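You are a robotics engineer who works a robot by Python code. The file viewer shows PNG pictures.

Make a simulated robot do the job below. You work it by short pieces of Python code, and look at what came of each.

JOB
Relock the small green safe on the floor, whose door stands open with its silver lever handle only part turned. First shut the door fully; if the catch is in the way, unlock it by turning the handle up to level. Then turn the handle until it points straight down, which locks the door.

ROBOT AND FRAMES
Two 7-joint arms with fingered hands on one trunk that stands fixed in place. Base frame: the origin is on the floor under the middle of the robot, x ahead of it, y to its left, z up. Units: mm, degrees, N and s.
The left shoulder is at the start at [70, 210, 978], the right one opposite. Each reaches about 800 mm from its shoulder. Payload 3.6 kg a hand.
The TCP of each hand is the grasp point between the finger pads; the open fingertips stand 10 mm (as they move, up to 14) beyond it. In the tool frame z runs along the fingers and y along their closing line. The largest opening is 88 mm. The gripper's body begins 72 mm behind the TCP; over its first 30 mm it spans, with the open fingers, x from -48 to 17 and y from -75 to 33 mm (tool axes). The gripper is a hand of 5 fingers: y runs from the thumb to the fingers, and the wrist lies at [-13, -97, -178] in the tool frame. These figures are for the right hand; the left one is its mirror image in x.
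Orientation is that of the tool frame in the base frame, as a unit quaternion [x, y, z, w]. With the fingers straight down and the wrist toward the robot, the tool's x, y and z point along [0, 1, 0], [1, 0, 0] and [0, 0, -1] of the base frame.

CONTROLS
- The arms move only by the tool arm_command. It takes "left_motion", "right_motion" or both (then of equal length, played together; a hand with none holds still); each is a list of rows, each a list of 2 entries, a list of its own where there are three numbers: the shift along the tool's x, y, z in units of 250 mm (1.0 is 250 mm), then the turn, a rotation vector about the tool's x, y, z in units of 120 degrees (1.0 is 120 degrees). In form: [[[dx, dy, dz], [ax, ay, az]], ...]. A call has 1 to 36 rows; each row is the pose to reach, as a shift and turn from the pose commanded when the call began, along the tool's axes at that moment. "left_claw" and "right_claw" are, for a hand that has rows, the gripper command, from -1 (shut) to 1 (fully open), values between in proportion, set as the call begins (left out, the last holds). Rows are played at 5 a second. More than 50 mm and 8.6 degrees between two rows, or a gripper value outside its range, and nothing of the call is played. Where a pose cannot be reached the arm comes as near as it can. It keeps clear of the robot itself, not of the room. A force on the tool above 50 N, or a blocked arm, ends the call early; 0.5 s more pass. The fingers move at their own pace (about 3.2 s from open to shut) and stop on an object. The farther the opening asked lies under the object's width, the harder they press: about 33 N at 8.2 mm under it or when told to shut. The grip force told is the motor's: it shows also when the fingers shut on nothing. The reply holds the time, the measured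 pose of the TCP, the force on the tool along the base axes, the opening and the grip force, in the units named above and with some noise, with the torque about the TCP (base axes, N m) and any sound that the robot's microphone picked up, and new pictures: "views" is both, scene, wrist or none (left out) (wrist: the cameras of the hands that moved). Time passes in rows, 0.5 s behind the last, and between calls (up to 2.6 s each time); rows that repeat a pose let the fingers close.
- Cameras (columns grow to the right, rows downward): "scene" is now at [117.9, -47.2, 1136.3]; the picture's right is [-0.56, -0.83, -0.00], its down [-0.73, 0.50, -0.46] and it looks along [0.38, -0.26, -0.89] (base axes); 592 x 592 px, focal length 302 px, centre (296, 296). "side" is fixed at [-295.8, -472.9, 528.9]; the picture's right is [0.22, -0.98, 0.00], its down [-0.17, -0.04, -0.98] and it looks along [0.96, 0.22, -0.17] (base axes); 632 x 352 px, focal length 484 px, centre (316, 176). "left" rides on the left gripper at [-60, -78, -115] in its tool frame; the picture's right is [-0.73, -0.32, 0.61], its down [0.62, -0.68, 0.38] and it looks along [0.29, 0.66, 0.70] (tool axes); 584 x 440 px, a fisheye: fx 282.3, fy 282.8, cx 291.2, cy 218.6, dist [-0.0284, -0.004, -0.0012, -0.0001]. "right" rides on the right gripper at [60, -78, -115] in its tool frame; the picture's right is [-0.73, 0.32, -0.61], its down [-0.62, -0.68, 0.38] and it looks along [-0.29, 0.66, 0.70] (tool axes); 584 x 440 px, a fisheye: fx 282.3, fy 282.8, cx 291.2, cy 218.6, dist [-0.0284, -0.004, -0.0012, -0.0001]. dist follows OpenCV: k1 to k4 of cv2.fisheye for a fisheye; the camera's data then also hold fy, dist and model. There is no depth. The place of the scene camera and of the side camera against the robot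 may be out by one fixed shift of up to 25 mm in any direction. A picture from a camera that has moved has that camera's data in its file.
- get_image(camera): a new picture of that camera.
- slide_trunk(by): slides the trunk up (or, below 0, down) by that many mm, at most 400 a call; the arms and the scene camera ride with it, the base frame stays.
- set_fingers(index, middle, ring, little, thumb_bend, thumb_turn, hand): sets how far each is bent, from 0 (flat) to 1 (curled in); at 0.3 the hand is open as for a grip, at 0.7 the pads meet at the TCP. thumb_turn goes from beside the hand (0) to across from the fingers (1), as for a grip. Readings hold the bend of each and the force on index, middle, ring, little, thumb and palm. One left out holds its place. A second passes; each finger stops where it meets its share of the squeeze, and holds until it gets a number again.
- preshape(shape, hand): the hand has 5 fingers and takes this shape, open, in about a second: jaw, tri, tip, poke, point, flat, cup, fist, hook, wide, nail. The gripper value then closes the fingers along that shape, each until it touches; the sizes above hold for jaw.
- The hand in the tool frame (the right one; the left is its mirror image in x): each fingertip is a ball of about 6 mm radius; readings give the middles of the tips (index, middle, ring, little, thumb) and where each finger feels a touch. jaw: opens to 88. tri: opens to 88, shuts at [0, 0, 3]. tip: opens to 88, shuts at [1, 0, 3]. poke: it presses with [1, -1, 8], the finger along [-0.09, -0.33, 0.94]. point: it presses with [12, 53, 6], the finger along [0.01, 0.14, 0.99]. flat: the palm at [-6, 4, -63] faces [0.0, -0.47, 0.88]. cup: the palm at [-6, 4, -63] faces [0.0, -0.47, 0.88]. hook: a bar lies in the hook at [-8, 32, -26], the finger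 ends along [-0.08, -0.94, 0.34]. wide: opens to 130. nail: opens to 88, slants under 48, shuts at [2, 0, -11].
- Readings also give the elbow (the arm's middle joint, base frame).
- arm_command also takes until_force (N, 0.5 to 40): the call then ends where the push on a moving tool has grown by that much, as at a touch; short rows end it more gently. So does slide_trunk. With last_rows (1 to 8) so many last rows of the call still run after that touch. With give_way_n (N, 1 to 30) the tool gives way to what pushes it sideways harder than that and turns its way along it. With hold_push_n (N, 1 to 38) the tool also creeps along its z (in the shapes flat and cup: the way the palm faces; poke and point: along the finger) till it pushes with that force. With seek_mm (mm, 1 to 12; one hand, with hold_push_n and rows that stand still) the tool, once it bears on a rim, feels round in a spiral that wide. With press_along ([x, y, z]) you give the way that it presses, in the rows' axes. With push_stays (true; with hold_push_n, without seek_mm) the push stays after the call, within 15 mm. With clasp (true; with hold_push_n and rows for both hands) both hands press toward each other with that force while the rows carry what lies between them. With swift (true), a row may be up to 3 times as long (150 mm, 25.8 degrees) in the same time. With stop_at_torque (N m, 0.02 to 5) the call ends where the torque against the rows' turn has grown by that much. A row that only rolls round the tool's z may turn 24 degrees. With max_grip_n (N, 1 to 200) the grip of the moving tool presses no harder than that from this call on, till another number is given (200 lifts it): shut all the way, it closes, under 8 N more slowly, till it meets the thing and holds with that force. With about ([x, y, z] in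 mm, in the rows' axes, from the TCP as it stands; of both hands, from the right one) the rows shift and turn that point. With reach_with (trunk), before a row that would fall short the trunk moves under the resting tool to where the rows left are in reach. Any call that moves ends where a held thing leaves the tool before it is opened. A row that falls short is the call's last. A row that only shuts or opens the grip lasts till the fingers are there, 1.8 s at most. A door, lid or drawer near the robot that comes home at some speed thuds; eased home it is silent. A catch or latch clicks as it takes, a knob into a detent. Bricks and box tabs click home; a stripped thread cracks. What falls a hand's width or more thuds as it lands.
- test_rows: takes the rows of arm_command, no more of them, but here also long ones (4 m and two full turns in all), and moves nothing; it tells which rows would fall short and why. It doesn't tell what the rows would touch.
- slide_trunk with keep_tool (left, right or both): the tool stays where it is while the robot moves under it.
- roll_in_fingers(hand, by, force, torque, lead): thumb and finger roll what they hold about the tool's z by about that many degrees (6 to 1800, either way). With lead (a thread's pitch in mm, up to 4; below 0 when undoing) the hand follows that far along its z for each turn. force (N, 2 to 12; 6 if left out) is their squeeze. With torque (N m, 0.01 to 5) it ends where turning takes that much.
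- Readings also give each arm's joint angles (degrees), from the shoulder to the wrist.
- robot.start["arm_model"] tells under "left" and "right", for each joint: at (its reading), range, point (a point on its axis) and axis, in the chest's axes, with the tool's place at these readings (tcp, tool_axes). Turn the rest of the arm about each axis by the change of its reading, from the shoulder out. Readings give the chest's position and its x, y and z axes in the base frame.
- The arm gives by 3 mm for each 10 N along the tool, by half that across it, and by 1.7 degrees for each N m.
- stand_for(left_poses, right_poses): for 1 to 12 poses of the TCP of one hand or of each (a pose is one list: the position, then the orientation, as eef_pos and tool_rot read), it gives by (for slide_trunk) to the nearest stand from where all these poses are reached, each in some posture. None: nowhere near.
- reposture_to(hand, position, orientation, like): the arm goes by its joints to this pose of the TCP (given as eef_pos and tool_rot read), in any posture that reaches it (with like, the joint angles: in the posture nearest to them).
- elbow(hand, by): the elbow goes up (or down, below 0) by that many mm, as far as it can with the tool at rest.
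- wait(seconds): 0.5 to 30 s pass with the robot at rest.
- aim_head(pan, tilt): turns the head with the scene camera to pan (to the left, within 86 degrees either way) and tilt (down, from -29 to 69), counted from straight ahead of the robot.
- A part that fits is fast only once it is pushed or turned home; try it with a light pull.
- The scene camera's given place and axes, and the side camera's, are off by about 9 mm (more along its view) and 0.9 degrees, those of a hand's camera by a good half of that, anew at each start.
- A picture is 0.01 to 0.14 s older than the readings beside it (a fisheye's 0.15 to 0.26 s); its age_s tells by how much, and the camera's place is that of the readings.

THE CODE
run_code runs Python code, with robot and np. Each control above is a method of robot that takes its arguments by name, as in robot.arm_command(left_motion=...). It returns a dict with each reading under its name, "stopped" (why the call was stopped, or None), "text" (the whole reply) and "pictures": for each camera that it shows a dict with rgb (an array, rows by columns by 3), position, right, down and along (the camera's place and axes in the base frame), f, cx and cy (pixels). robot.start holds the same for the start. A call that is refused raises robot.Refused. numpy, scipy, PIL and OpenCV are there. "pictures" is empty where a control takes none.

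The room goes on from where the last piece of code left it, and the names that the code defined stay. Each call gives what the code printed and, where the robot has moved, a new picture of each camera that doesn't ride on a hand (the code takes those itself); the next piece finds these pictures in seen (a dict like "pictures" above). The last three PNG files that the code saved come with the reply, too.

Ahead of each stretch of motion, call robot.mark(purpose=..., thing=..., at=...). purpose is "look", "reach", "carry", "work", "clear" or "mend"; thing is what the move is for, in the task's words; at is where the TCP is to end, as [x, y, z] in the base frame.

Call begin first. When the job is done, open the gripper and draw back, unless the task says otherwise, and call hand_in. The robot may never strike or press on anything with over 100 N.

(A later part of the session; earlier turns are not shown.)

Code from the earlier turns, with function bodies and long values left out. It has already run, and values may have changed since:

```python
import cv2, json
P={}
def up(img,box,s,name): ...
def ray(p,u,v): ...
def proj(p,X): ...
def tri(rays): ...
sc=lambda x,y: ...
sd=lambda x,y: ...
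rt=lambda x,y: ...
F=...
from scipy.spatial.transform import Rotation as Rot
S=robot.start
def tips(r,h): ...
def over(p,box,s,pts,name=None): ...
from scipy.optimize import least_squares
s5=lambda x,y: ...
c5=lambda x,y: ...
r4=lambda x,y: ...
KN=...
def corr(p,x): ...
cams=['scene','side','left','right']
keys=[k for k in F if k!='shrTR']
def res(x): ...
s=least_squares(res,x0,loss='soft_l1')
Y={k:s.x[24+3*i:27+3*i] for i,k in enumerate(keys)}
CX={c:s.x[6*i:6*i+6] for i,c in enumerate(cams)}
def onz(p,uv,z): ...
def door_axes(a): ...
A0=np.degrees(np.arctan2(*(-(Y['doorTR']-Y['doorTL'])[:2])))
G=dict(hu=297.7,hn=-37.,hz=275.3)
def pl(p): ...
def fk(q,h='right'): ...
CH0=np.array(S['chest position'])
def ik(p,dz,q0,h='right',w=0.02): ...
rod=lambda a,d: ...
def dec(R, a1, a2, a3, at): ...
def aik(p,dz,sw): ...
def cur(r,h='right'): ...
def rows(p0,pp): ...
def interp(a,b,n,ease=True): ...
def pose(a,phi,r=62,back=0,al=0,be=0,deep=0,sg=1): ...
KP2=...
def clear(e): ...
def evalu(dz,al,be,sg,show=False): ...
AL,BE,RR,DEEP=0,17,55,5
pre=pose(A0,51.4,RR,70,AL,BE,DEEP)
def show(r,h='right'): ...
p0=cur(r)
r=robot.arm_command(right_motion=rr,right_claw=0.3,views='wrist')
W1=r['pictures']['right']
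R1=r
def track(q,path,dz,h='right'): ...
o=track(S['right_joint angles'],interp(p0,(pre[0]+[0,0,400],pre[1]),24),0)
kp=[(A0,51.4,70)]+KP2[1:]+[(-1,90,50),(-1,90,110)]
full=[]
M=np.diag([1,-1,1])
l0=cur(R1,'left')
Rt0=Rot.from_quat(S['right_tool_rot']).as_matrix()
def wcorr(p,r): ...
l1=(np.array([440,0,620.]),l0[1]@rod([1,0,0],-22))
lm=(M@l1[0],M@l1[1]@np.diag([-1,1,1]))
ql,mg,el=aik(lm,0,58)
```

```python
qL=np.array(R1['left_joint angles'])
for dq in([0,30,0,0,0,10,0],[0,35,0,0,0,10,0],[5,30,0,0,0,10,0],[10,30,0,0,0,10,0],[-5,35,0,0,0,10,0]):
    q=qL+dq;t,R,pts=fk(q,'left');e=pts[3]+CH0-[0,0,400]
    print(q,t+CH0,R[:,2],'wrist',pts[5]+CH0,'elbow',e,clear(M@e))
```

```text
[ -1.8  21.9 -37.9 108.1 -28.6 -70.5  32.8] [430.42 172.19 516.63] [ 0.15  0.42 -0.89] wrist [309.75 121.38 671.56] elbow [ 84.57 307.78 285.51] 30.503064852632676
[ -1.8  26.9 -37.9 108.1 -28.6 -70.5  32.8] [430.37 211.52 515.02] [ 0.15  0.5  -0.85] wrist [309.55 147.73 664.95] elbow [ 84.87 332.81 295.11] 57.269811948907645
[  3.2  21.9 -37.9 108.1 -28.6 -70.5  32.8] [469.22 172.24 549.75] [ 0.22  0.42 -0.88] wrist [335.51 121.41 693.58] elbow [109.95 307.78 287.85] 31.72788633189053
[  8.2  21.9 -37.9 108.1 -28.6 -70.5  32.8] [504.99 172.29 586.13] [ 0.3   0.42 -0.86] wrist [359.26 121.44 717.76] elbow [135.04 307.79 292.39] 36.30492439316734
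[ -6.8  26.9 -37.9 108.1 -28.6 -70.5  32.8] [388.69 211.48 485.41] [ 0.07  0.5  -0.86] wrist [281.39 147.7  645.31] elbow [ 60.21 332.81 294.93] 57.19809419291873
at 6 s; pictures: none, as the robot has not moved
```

```python
ql=np.array([-2,30,-38,120,-28,-68,33.]);t,R,pts=fk(ql,'left');l1=(t+CH0,R);print(l1[0],clear(M@(pts[3]+CH0-[0,0,400])))
qr=aik(pre,-400,30)[0];print(qr)
r=robot.reposture_to(hand='left',position=pl(l1)[:3],orientation=pl(l1)[3:],like=[float(v) for v in ql]);show(r,'left')
r=robot.reposture_to(hand='right',position=[float(v) for v in pre[0]+[0,0,400]],orientation=pl(pre)[3:],like=[float(v) for v in qr]);show(r)
print(tips(r,'left'))
```

```text
[443.22 179.61 583.17] 73.82885637593964
[-20.27  15.82  22.26 118.9  -19.29 -65.28 166.76]
stopped: None t 8.7
   eef_pos [442.3, 179.4, 583.6]
   tool_rot [0.74, 0.62, 0.258, -0.041]
   wrist_force [0.4, 0.0, 0.4]
   torque [0.01, 0.0, 0.0]
   finger_gap 88.1
   finger_force 0.0
   finger forces [0.1, 0.0, 0.1, 0.0, 0.1, 0.0]
   joint angles [-3.2, 28.5, -36.4, 119.9, -28.8, -67.1, 31.7]
   elbow [79.3, 339.6, 699.3]
   chest [1.5, 0.1, 977.3]
stopped: None t 9.9
   eef_pos [390.0, -512.3, 647.6]
   tool_rot [0.664, -0.415, 0.616, -0.086]
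   wrist_force [-0.3, -0.5, -0.3]
   torque [0.03, -0.02, 0.0]
   finger_gap 58.1
   finger_force 0.1
   finger forces [0.0, 0.0, 0.0, 0.0, 0.1, 0.0]
   joint angles [-19.4, 13.9, 23.4, 119.1, -19.7, -64.7, 164.7]
   elbow [-2.0, -294.4, 690.0]
   chest [1.3, -0.1, 977.4]
[[488.21 163.69 592.36]
 [490.81 177.   597.72]
 [491.61 188.26 605.88]
 [485.07 195.12 624.81]
 [395.41 190.61 569.7 ]]
at 10 s; pictures: scene, side
```

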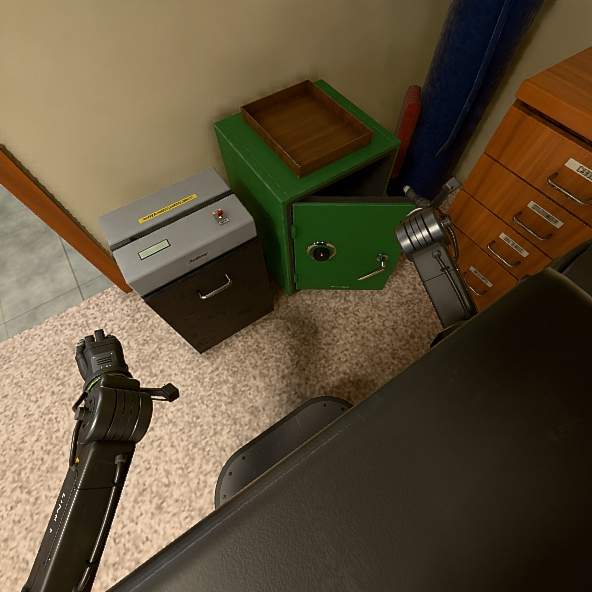

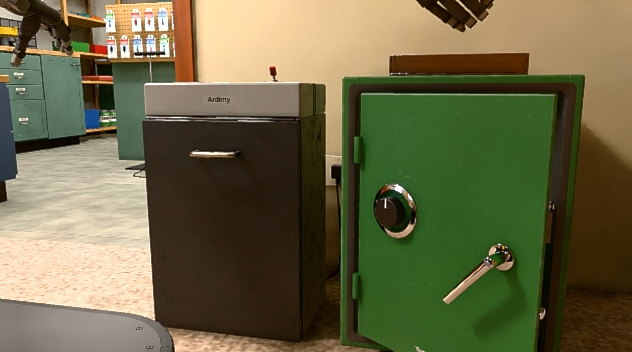

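```python
r=robot.slide_trunk(by=-400);print(r['text'])
R2=robot.get_image(camera='right');W2=R2['pictures']['right']
over(wcorr(W2,R2),(120,100,440,400),4,[Y[k] for k in['rose','hub','tip']],'a.png')
S2=robot.get_image(camera='side')['pictures']['side'];C2=robot.get_image(camera='scene')['pictures']['scene']
over(corr(S2,CX['side']),(320,150,600,352),4,[Y[k] for k in['rose','hub','tip']]+list(tips(R2,'right')),'b.png')
print(robot.test_rows(right_motion=rows(cur(R2),full[1::2]))['text'])
```

```text
time_s: 14.5
left_eef_pos: [443.2, 178.6, 243.7]
left_tool_rot: [0.74, 0.62, 0.258, -0.041]
left_wrist_force: [0.7, -0.6, 0.9]
left_torque: [-0.04, 0.04, 0.01]
left_finger_gap: 88.1
left_finger_force: 0.0
left_shape: jaw
left_bend: [0.3, 0.3, 0.3, 0.3, 0.3, 0.97]
left_finger forces: [0.0, 0.0, 0.1, 0.1, 0.1, 0.1]
left_fingertips: [[-5.8, 49.1, 1.8], [8.7, 49.9, 3.1], [22.4, 50.2, 0.6], [36.1, 47.4, -15.3], [-0.6, -50.0, 0.9]]
left_joint angles: [-3.0, 28.5, -36.7, 119.9, -28.8, -67.3, 31.8]
left_elbow: [77.3, 342.8, 358.3]
right_eef_pos: [388.3, -511.1, 308.8]
right_tool_rot: [0.664, -0.416, 0.615, -0.087]
right_wrist_force: [-0.1, 0.4, 0.2]
right_torque: [0.0, 0.03, -0.02]
right_finger_gap: 58.1
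right_finger_force: 0.0
right_shape: jaw
right_bend: [0.44, 0.44, 0.44, 0.44, 0.43, 0.99]
right_finger forces: [0.0, 0.0, 0.1, 0.1, 0.0, 0.0]
right_fingertips: [[4.8, 34.3, 3.5], [-8.8, 34.1, 3.0], [-23.2, 35.1, -0.1], [-34.5, 37.2, -10.6], [-0.1, -35.2, 2.5]]
right_joint angles: [-19.5, 14.0, 23.4, 119.3, -19.5, -64.9, 164.7]
right_elbow: [-1.0, -294.5, 350.2]
right hand out of reach, approached as far as the arm can: row 1 (row 1: the arm would meet the robot's body; short by 60.0 mm and 0.0 degrees)
trunk travel left (down, up): [-174.0, 766.0]
chest position: [1.3, -0.3, 638.3]
chest axes: [[1.0, 0.0, -0.001], [0.0, 1.0, 0.0004], [0.001, -0.0004, 1.0]]
head pan, tilt: [-34.2, 62.4]
Traceback (most recent call last):
  File "code17", line 4, in <module>
    over(wcorr(W2,R2),(120,100,440,400),4,[Y[k] for k in['rose','hub','tip']],'a.png')
         ~~~~~^^^^^^^
  File "code12", line 26, in wcorr
    R=Rot.from_quat(r['right_tool_rot']).as_matrix()@Rt0.T
                    ~^^^^^^^^^^^^^^^^^^
KeyError: 'right_tool_rot'
at 14 s; pictures: scene, side
```

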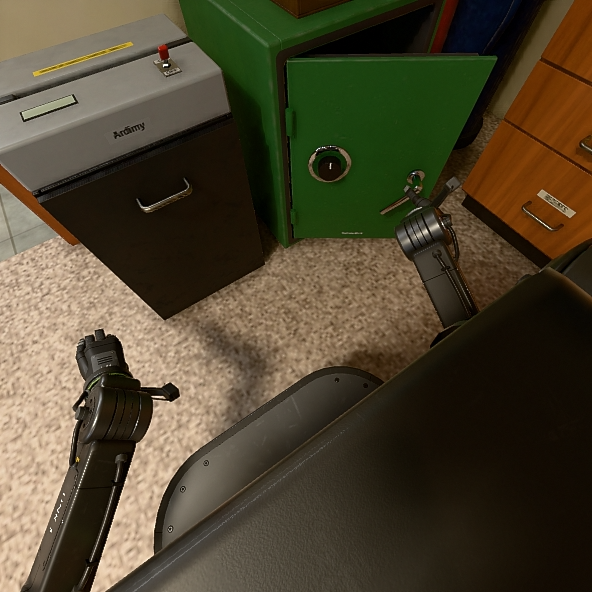

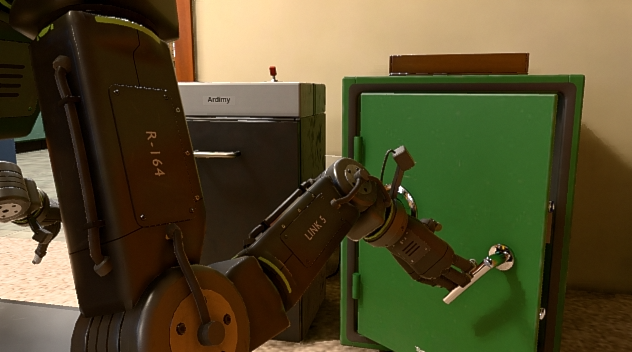

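```python
R2=r
over(wcorr(W2,R2),(120,100,440,400),4,[Y[k] for k in['rose','hub','tip']],'a.png')
S2=robot.get_image(camera='side')['pictures']['side'];C2=robot.get_image(camera='scene')['pictures']['scene']
over(corr(S2,CX['side']),(320,130,600,352),4,[Y[k] for k in['rose','hub','tip']]+list(tips(R2,'right')),'b.png')
over(corr(C2,CX['scene']),(260,30,520,260),5,[Y[k] for k in keys],'c.png')
print(robot.test_rows(right_motion=rows(cur(R2),full[1::2]))['text'])
for i,k in enumerate(kp[1:]):print(2*i+2,np.round(k))
```

```text
right hand would fall short: row 14, 15, 22, 23, 24, 25, 26, 27 (row 14: the arm is stretched; short by 8.0 mm and 2.0 degrees; another posture of the arm reaches the last pose; with reach_with the robot looks for a place from which the rows are in reach)
right fingertips at the last pose, as now bent (base frame): [[503.0, -678.0, 253.0], [499.0, -679.0, 240.0], [492.0, -679.0, 227.0], [478.0, -681.0, 219.0], [500.0, -609.0, 248.0]]
2 [35. 51.  0.]
4 [35. 25.  0.]
6 [35. -2.  0.]
8 [26  0  0]
10 [17  0  0]
12 [8 0 0]
14 [-1  0  0]
16 [-1 22  0]
18 [-1 45  0]
20 [-1 60  0]
22 [-1 75  0]
24 [-1 85  0]
26 [-1 93  0]
28 [-1 90 50]
30 [ -1  90 110]
at 14 s; pictures: scene, side, a.png, b.png, c.png
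```

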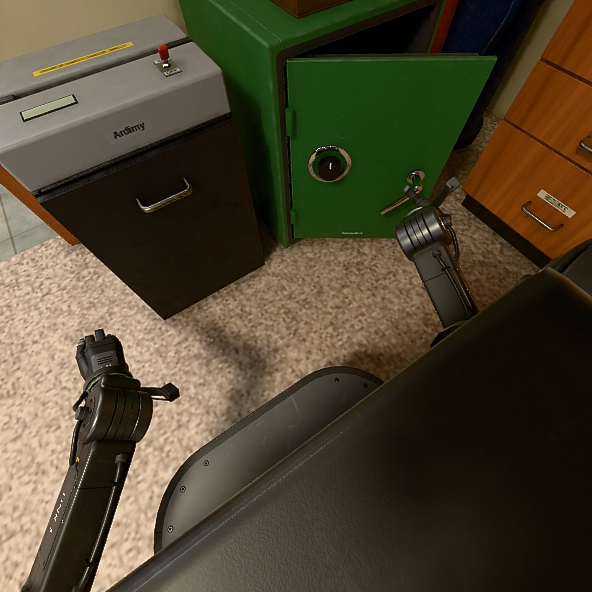

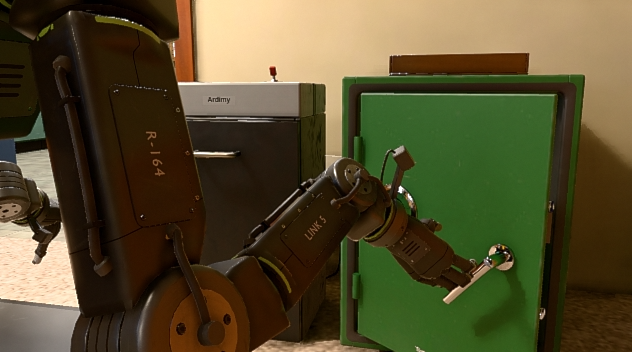

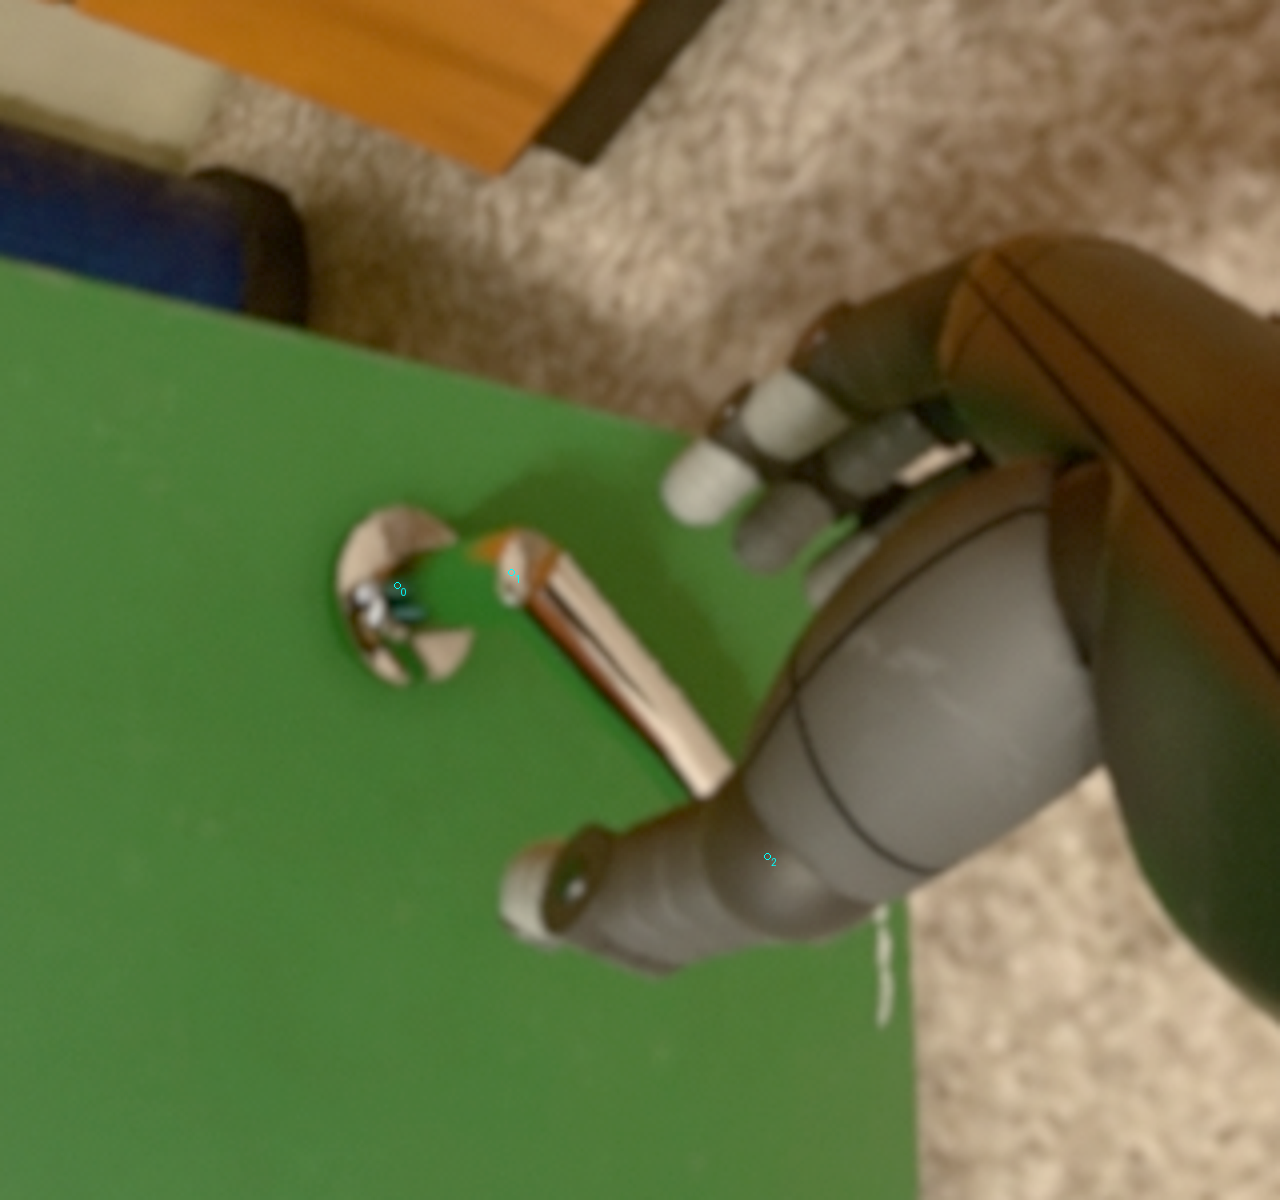

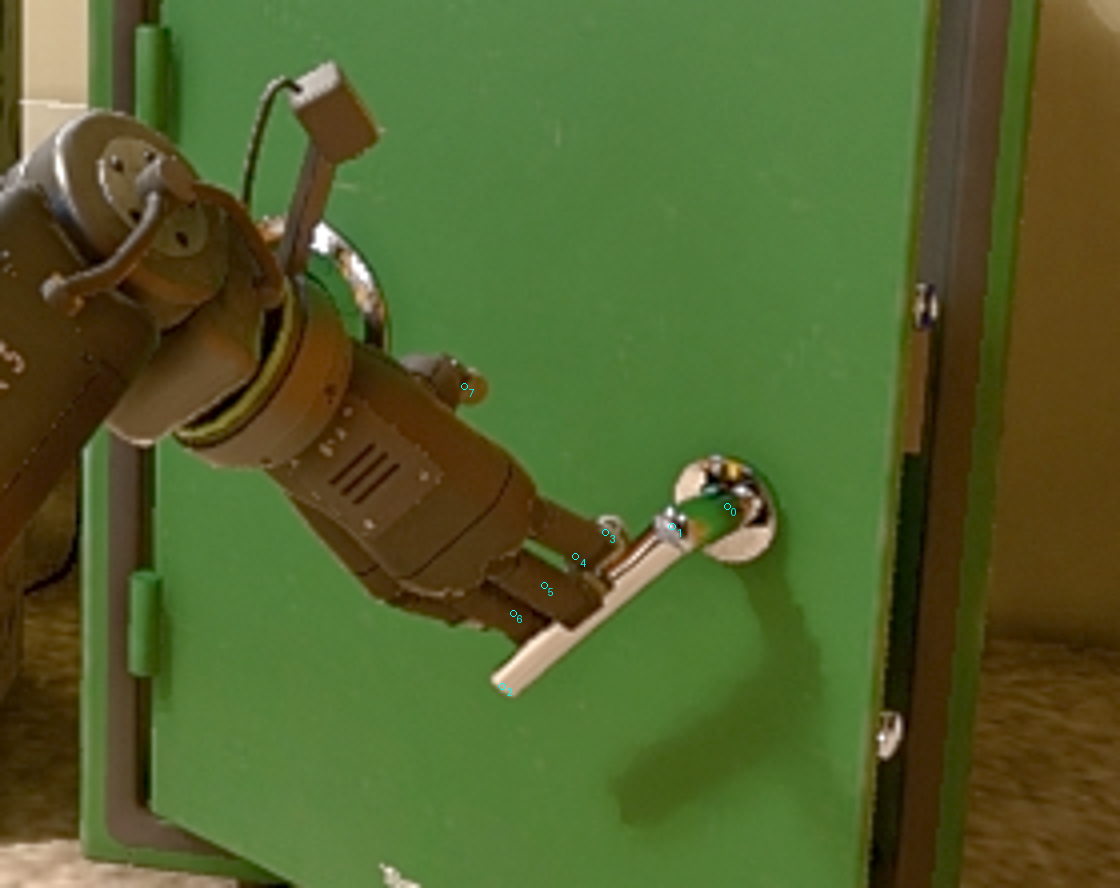

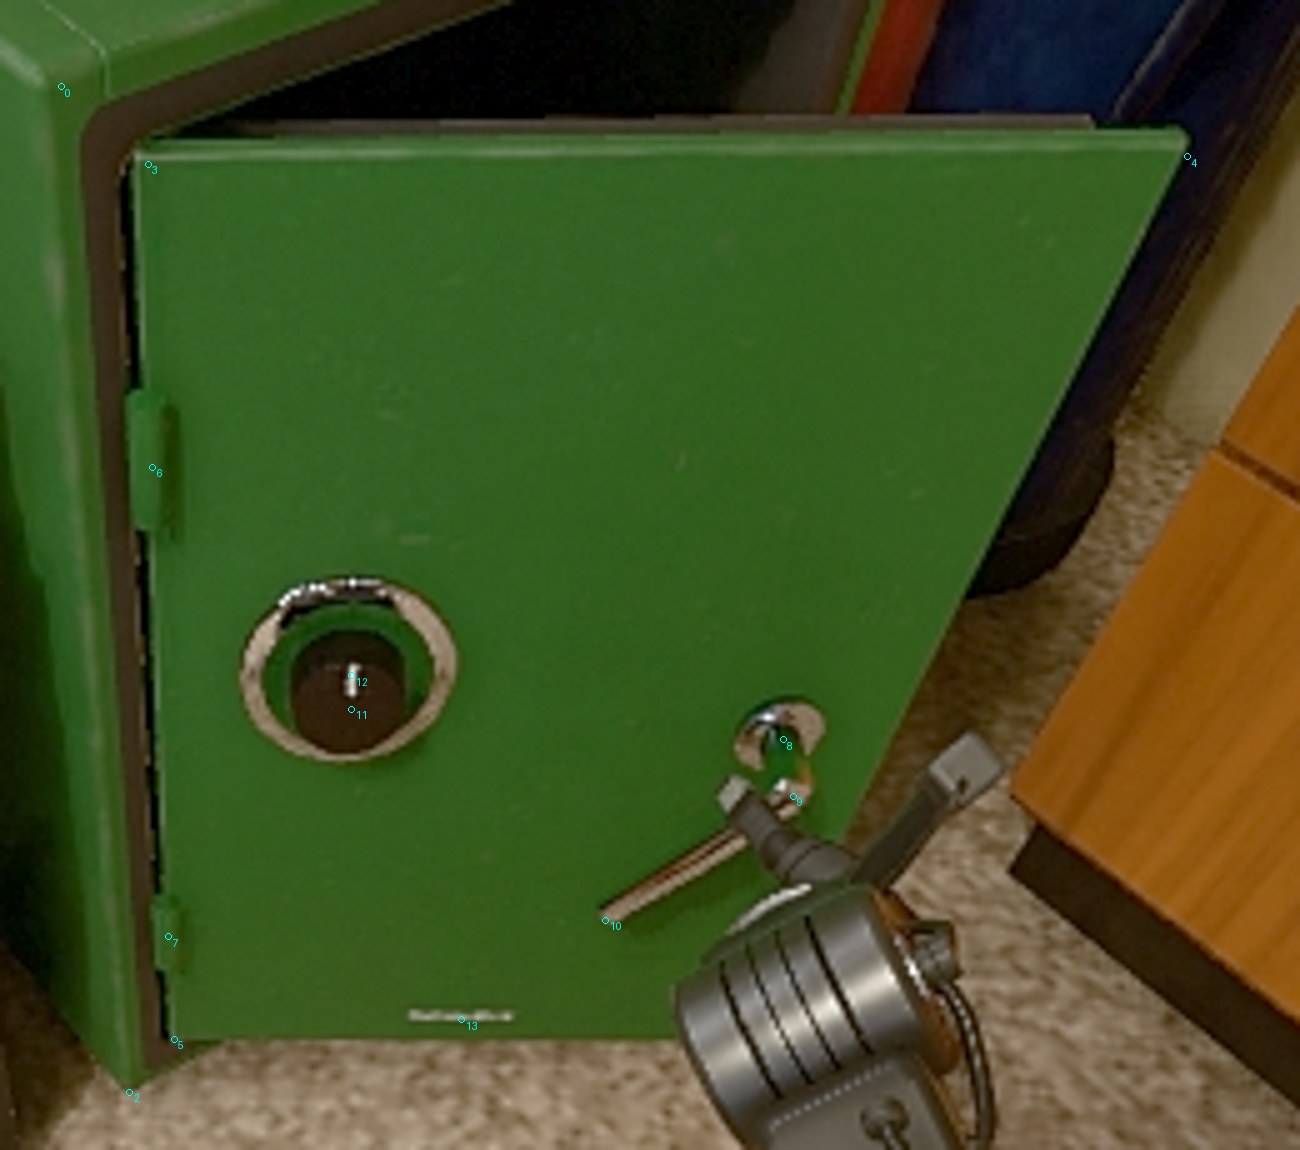

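```python
w1=lambda x,y:(100+x/4-.5,180+y/4-.5);w2=lambda x,y:(120+x/4-.5,100+y/4-.5);c2=lambda x,y:(260+x/5-.5,30+y/5-.5);s2=lambda x,y:(320+x/4-.5,130+y/4-.5)
P.update(w1=W1,w2=W2,c2=C2)
for k,uv in dict(doorTR=(729,99),bodyTR=(285,297),dial=(1108,760),dialring=(1060,754),hingeL=(1183,797),shrBR=(1335,848)).items():F[k]['w1']=w1(*uv)
for k,uv in dict(rose=(406,595),hub=(520,573),logo=(884,962)).items():
    if k!='logo':F[k]['w2']=w2(*uv)
for k,uv in dict(doorTL=(138,157),doorTR=(1188,146),doorBL=(171,1038),hingeU=(146,460),hingeL=(165,932),rose=(780,736),hub=(794,797),tip=(603,917),dial=(348,702),dialring=(349,668),logo=(462,1015),bodyBL=(130,1092)).items():F[k]['c2']=c2(*uv)
T2=tips(R2,'right')
KN2=KN+[('side',T2[4],s2(468,385)),('c2',T2[4],c2(734,792)),('w2',T2[0],w2(700,488)),('w2',T2[1],w2(770,537))]
def allc(x):
    C={c:corr(P[c],x[6*i:6*i+6]) for i,c in enumerate(cams)}
    C['c2']=corr(C2,x[:6])
    for c,r in(('w1',R1),('w2',R2)):
        R=cur(r)[1]@Rt0.T;C[c]=corr(P[c],np.concatenate([R@x[18:21],R@x[21:24]]))
    return C
def res(x):
    C=allc(x);Y={k:x[24+3*i:27+3*i] for i,k in enumerate(keys)};r=[]
    for i,c in enumerate(cams):
        r+=list(x[6*i:6*i+3]/(13 if i<2 else 3.5))+list(x[6*i+3:6*i+6]/(.6 if i<2 else .35))
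    for k in keys:
        for c,uv in F[k].items(): r+=list((proj(C[c],Y[k])-uv)/(0.8 if c[0]!='w' else 1.2))
    for c,x3,uv in KN2: r+=list((proj(C[c],x3)-uv)/(1.2 if c not in('right','w2') else 3))
    for a,b in[('bodyTL','bodyBL'),('doorTL','doorBL'),('hingeU','hingeL')]: r+=list((Y[a]-Y[b])[:2]/2)
    for a,b in[('bodyTL','bodyTR'),('doorTL','doorTR'),('rose','hub'),('dial','dialring')]: r.append((Y[a]-Y[b])[2]/1.5)
    return np.array(r)
s=least_squares(res,s.x,loss='soft_l1');print(s.cost,s.x[:24].reshape(4,6))
Y={k:s.x[24+3*i:27+3*i] for i,k in enumerate(keys)};CX={c:s.x[6*i:6*i+6] for i,c in enumerate(cams)};C=allc(s.x)
H=(Y['hingeU']+Y['hingeL'])/2*[1,1,0];A0=np.degrees(np.arctan2(*(-(Y['doorTR']-Y['doorTL'])[:2])));u,n=door_axes(A0);print(H,A0)
for k in keys: print(k,Y[k],np.array([(Y[k]-H)@u,(Y[k]-H)@n]),{c:np.round(proj(C[c],Y[k])-uv,1).tolist() for c,uv in F[k].items()})
d=Y['tip']-Y['hub'];print(np.degrees(np.arctan2(-d[2],-d@u)))
# lever's line: planes from hand camera and side camera
def plane(p,a,b):
    o,d1=ray(p,*a);_,d2=ray(p,*b);nn=np.cross(d1,d2);return o,nn/np.linalg.norm(nn)
o1,n1=plane(C['side'],sd(503,1046),sd(665,900))
for uv in[(560,597),(712,778)]:
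    o,d=ray(C['w2'],*w2(*uv));x=o+d*((o1-o)@n1)/(d@n1);print(x,(x-H)@u,(x-H)@n)
```

```text
33.22192046453458 [[10.41 10.28 -1.65  1.26 -0.03  0.5 ]
 [11.99 -1.09 -7.76  0.29  0.07  0.27]
 [-0.23 -0.95 -2.93 -0.26  0.09 -0.39]
 [-3.49 -1.12  3.98 -0.23  0.23  0.29]]
[ 626.37 -341.64    0.  ] 34.71831426457186
bodyTL [ 629.72 -315.02  546.96] [-23.79 -12.41] {'scene': [-1.3, 0.2], 'side': [1.0, 0.2], 'right': [-0.3, -0.6]}
bodyTR [ 632.02 -726.79  546.6 ] [313.36 224.  ] {'scene': [0.5, -0.6], 'side': [-0.4, 0.1], 'w1': [0.0, -0.2]}
bodyBL [ 631.31 -312.16    5.96] [-27.04 -12.72] {'scene': [-0.2, 0.4], 'side': [1.1, -0.6], 'right': [-1.6, 1.0], 'left': [0.9, 0.0], 'c2': [-0.3, -0.3]}
doorTL [ 631.57 -347.26  515.69] [1.66 7.48] {'scene': [-0.3, 0.1], 'side': [-0.2, 0.8], 'right': [0.4, -0.6], 'c2': [0.3, -0.0]}
doorTR [ 430.67 -637.2   515.62] [354.4    7.48] {'scene': [0.2, -0.4], 'side': [0.1, -0.0], 'w1': [0.8, 0.4], 'c2': [-0.1, -0.1]}
doorBL [ 631.55 -346.52   34.93] [1.06 7.04] {'scene': [0.2, -0.2], 'side': [0.2, 0.1], 'right': [-0.7, -0.4], 'left': [0.1, -0.3], 'c2': [0.3, -0.1]}
hingeU [ 626.43 -341.78  413.02] [0.08 0.13] {'scene': [-0.4, 0.1], 'side': [-0.2, -0.3], 'right': [0.1, 0.5], 'left': [-0.2, -0.0], 'c2': [0.1, 0.2]}
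hingeL [ 626.3  -341.5   137.68] [-0.08 -0.13] {'scene': [-0.2, -0.3], 'side': [0.1, -0.1], 'right': [0.5, -0.0], 'left': [-0.1, 0.3], 'w1': [0.1, -0.1], 'c2': [0.1, 0.3]}
rose [ 457.24 -586.43  274.96] [297.54   0.4 ] {'scene': [-0.1, 0.4], 'side': [-0.3, -0.2], 'w2': [-0.7, -0.4], 'c2': [0.1, 0.0]}
hub [ 425.49 -563.92  276.26] [297.12 -38.51] {'scene': [-0.3, 0.4], 'side': [0.1, 0.6], 'w2': [0.2, 0.1], 'c2': [-0.0, -0.7]}
tip [ 465.8  -508.69  192.  ] [228.77 -36.84] {'scene': [0.3, -0.2], 'side': [-0.1, 0.0], 'left': [-0.4, 0.7], 'right': [0.5, -0.1], 'c2': [0.1, -0.0]}
dial [ 562.94 -405.28  308.1 ] [ 88.44 -15.89] {'scene': [-0.2, 0.3], 'side': [1.4, -0.5], 'left': [-0.3, 1.2], 'w1': [-0.4, 0.0], 'c2': [-0.0, 0.4]}
dialring [ 581.27 -419.2   307.53] [89.44  7.11] {'scene': [0.2, -0.4], 'side': [-0.3, -0.0], 'left': [0.3, -0.7], 'w1': [-0.0, 0.3], 'c2': [-0.1, 0.4]}
logo [ 529.   -489.77   59.51] [177.21   4.34] {'scene': [-0.1, 0.3], 'left': [0.2, -0.6], 'right': [0.0, 0.1], 'c2': [-0.2, 0.3]}
shrBR [ 616.67 -223.71   13.19] [-91.41 -75.13] {'scene': [-0.2, -0.1], 'left': [-0.0, -0.0], 'right': [0.9, 0.6], 'side': [-4.0, -0.0], 'w1': [-0.7, -0.7]}
shrBL [616.29 105.92  12.25] [-362.13 -263.18] {'left': [0.1, -0.3], 'right': [-0.4, -0.0]}
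50.94854973694507
[ 425.86 -558.69  268.16] 292.6043635755609 -41.18560022897241
[ 449.18 -526.57  220.31] 252.9273629019924 -40.31307915080666
at 14 s; pictures: none, as the robot has not moved
```

```python
G.update(hu=297.3,hn=-39.5,hz=275.5);PH0=51.;DEEP=4;RR=58
g=pose(A0,PH0,RR,0,AL,BE,DEEP);c1=pose(A0,PH0,RR,55,AL,BE,DEEP)[0];p0=cur(R2)
N=9;path=[]
for i,p in enumerate(interp(p0,g,N)):
    t=(i+1)/N;t=.4*t+.6*(3*t*t-2*t**3)
    path.append(((1-t)**2*p0[0]+2*t*(1-t)*c1+t*t*g[0],p[1]))
rr=rows(p0,path);print(robot.test_rows(right_motion=rr)['text'])
robot.mark(purpose='reach',thing='silver lever handle',at=g[0].round().tolist())
r=robot.arm_command(right_motion=rr,right_claw=0.05,views='wrist');show(r);print(g[0],pl(g)[3:])
def look(r,pts=[]):
    W=robot.get_image(camera='right')['pictures']['right'];Sd=robot.get_image(camera='side')['pictures']['side'];Sc=robot.get_image(camera='scene')['pictures']['scene']
    V=dict(w=wcorr(W,r),side=corr(Sd,CX['side']),scene=corr(Sc,CX['scene']))
    over(V['w'],(40,60,440,440),3,pts,'a.png');over(V['side'],(320,50,620,352),4,pts,'b.png');over(V['scene'],(250,0,520,260),4,pts,'c.png')
    return V
def lever(a,phi): return [pose(a,phi,x)[0] for x in(0,30,58,108)]
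R3=r;V3=look(r,lever(A0,PH0))
```

```text
every row is in reach
right fingertips at the last pose, as now bent (base frame): [[438.0, -563.0, 209.0], [439.0, -554.0, 198.0], [437.0, -544.0, 188.0], [428.0, -533.0, 181.0], [469.0, -515.0, 249.0]]
stopped: None t 16.9
   eef_pos [450.3, -536.7, 229.2]
   tool_rot [0.664, -0.416, 0.616, -0.086]
   wrist_force [-0.7, -0.4, 0.5]
   torque [-0.01, 0.02, 0.04]
   finger_gap 46.0
   finger_force 0.0
   finger forces [0.0, 0.1, 0.0, 0.0, 0.0, 0.0]
   joint angles [-5.9, 11.7, 22.4, 93.1, -27.4, -49.7, 167.3]
   elbow [65.6, -283.6, 342.1]
   chest [1.5, -0.3, 638.6]
[ 448.93 -535.08  229.52] [0.6639945929346524, -0.4155946647135014, 0.6152263139873441, -0.08881912965551703]
at 17 s; pictures: scene, side, a.png, b.png, c.png
```

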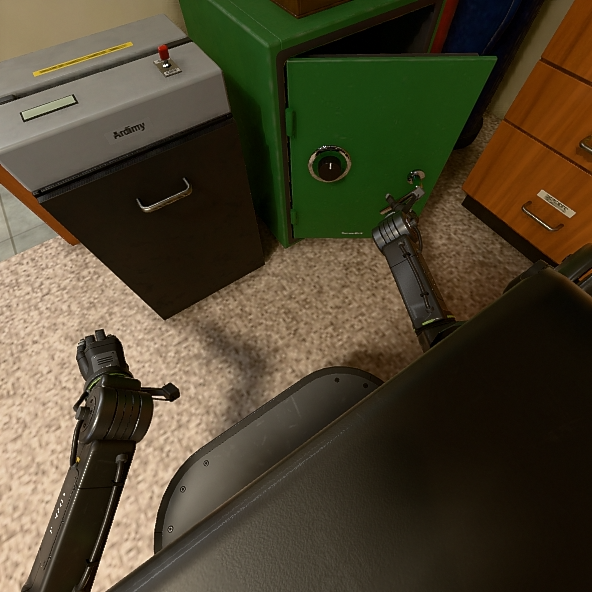

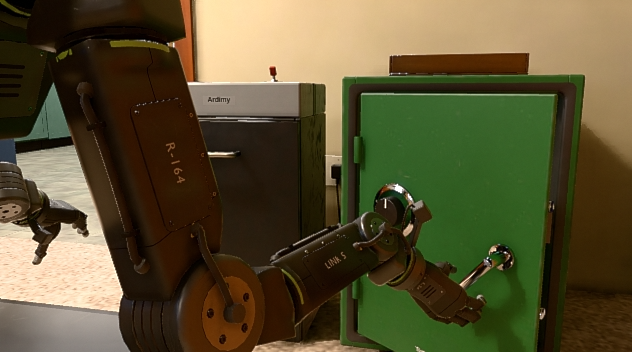

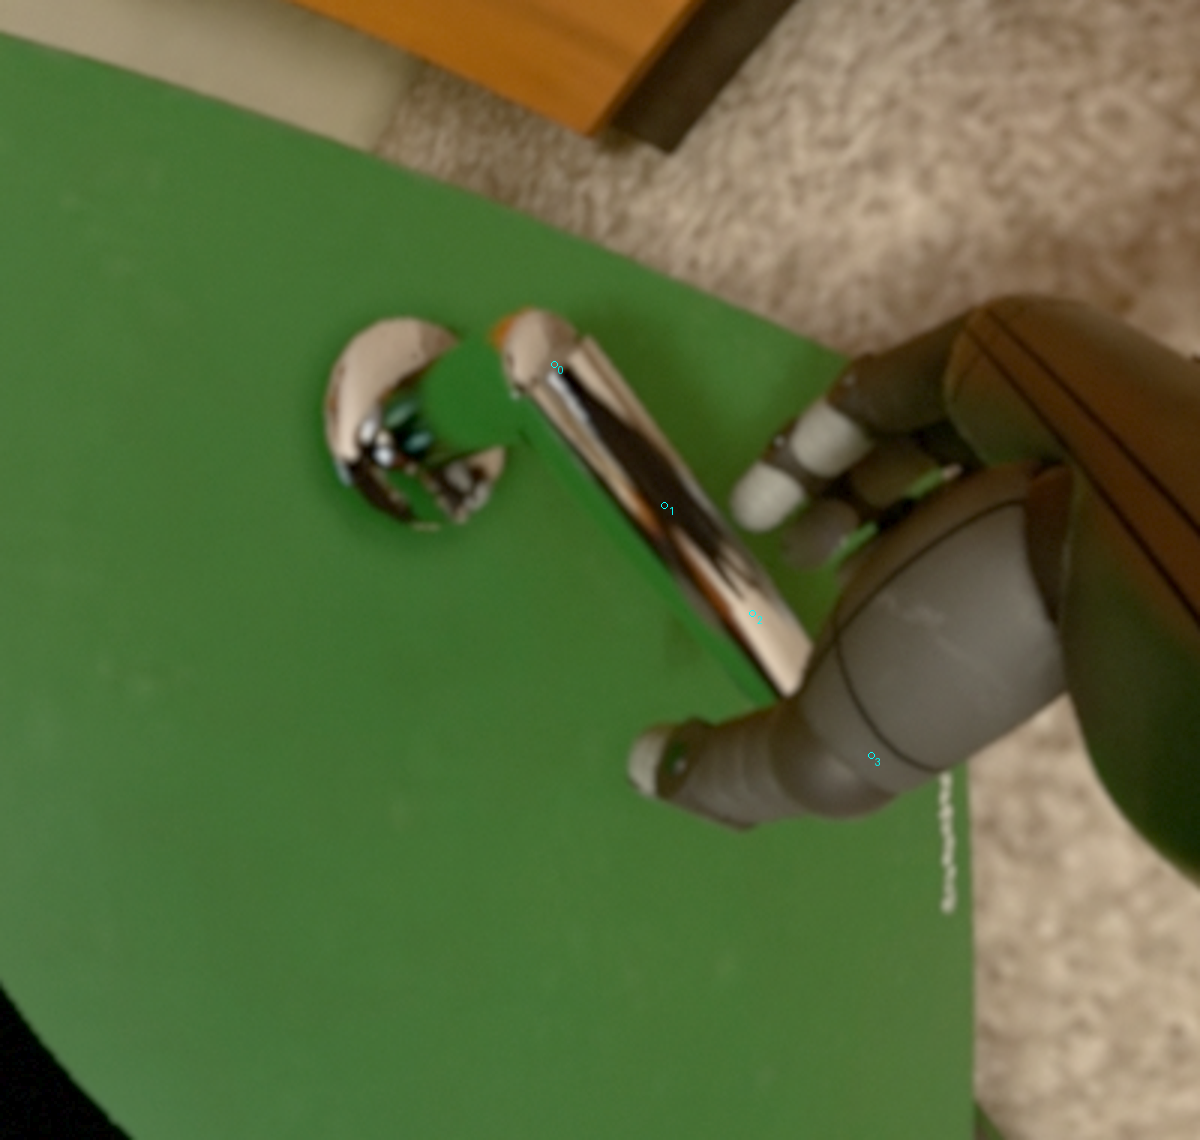

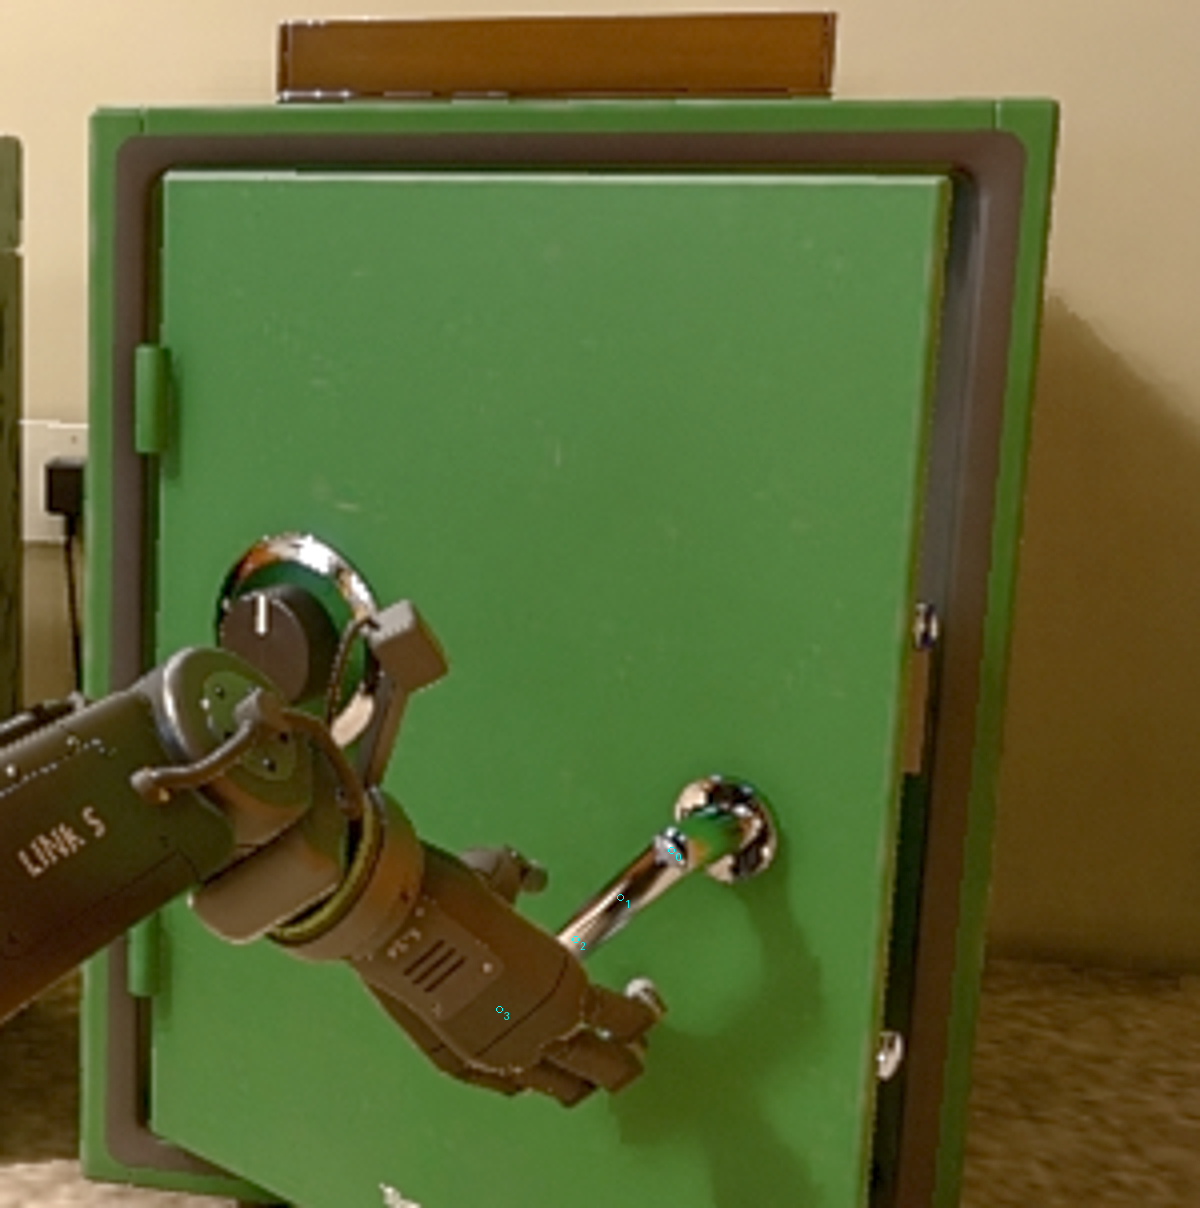

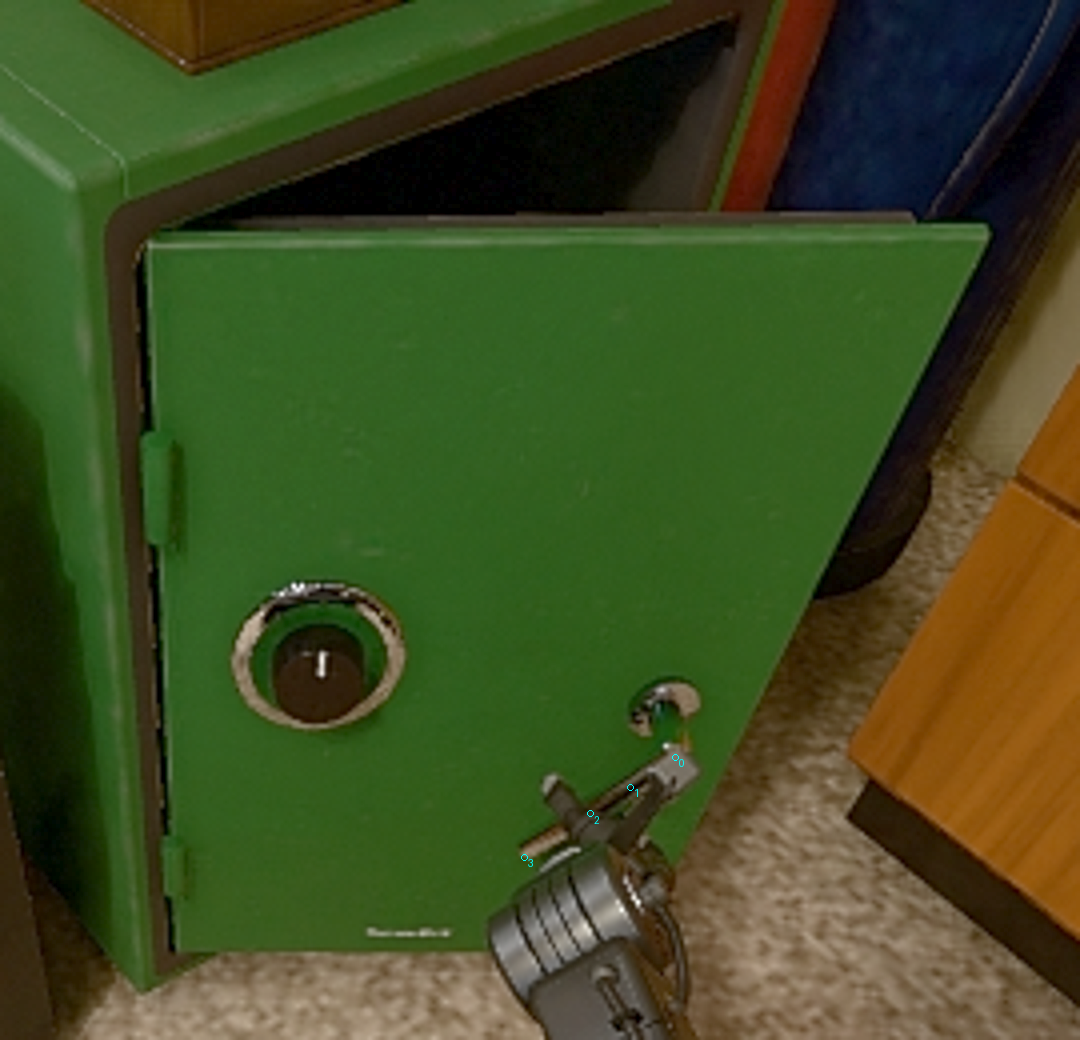

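```python
CMD=cur(R3);G0=CMD
r=robot.arm_command(right_motion=[[[0,0,0],[0,0,0]]],right_claw=-1);print(r['text'][r['text'].find('right_eef'):])
def held(a,phi,push=0):
    b=pose(A0,PH0,0);c=pose(a,phi,0);Rr=c[1]@b[1].T
    return c[0]+Rr@(G0[0]-b[0])+push*door_axes(a)[1],Rr@G0[1]
R4=r;V4=look(r,lever(A0,PH0))
```

```text
right_eef_pos: [453.5, -535.5, 230.7]
right_tool_rot: [0.667, -0.413, 0.615, -0.083]
right_wrist_force: [4.4, 4.9, 5.9]
right_mean force: [0.97, 1.03, 0.99]
right_torque: [-0.23, 0.34, -0.1]
right_finger_gap: 5.3
right_finger_force: 33.5
right_shape: jaw
right_bend: [0.73, 0.72, 0.7, 0.67, 0.67, 1.0]
right_finger forces: [0.5, 0.0, 3.2, 7.6, 16.3, 0.1]
right_fingertips: [[5.2, 0.5, 1.5], [-9.5, 2.7, 0.0], [-23.4, 6.5, 0.1], [-37.8, 10.7, -9.7], [-0.7, -3.0, -0.4]]
right_touch: [[4.7, 8.4, -17.8], -, [-24.6, 4.7, -4.8], [-37.9, 7.4, -9.4], [-1.4, -8.2, -18.1]]
right_joint angles: [-5.5, 11.6, 22.1, 93.1, -27.9, -50.2, 167.1]
right_elbow: [68.0, -282.4, 338.2]
right joints allow a turn about the tool's z of: [110.0, -40.0]
trunk travel left (down, up): [-174.0, 766.0]
chest position: [0.2, 0.0, 637.7]
chest axes: [[1.0, 0.0005, -0.0009], [-0.0005, 1.0, -0.0006], [0.0009, 0.0006, 1.0]]
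head pan, tilt: [-34.2, 62.4]
at 19 s; pictures: scene, side, a.png, b.png, c.png
```

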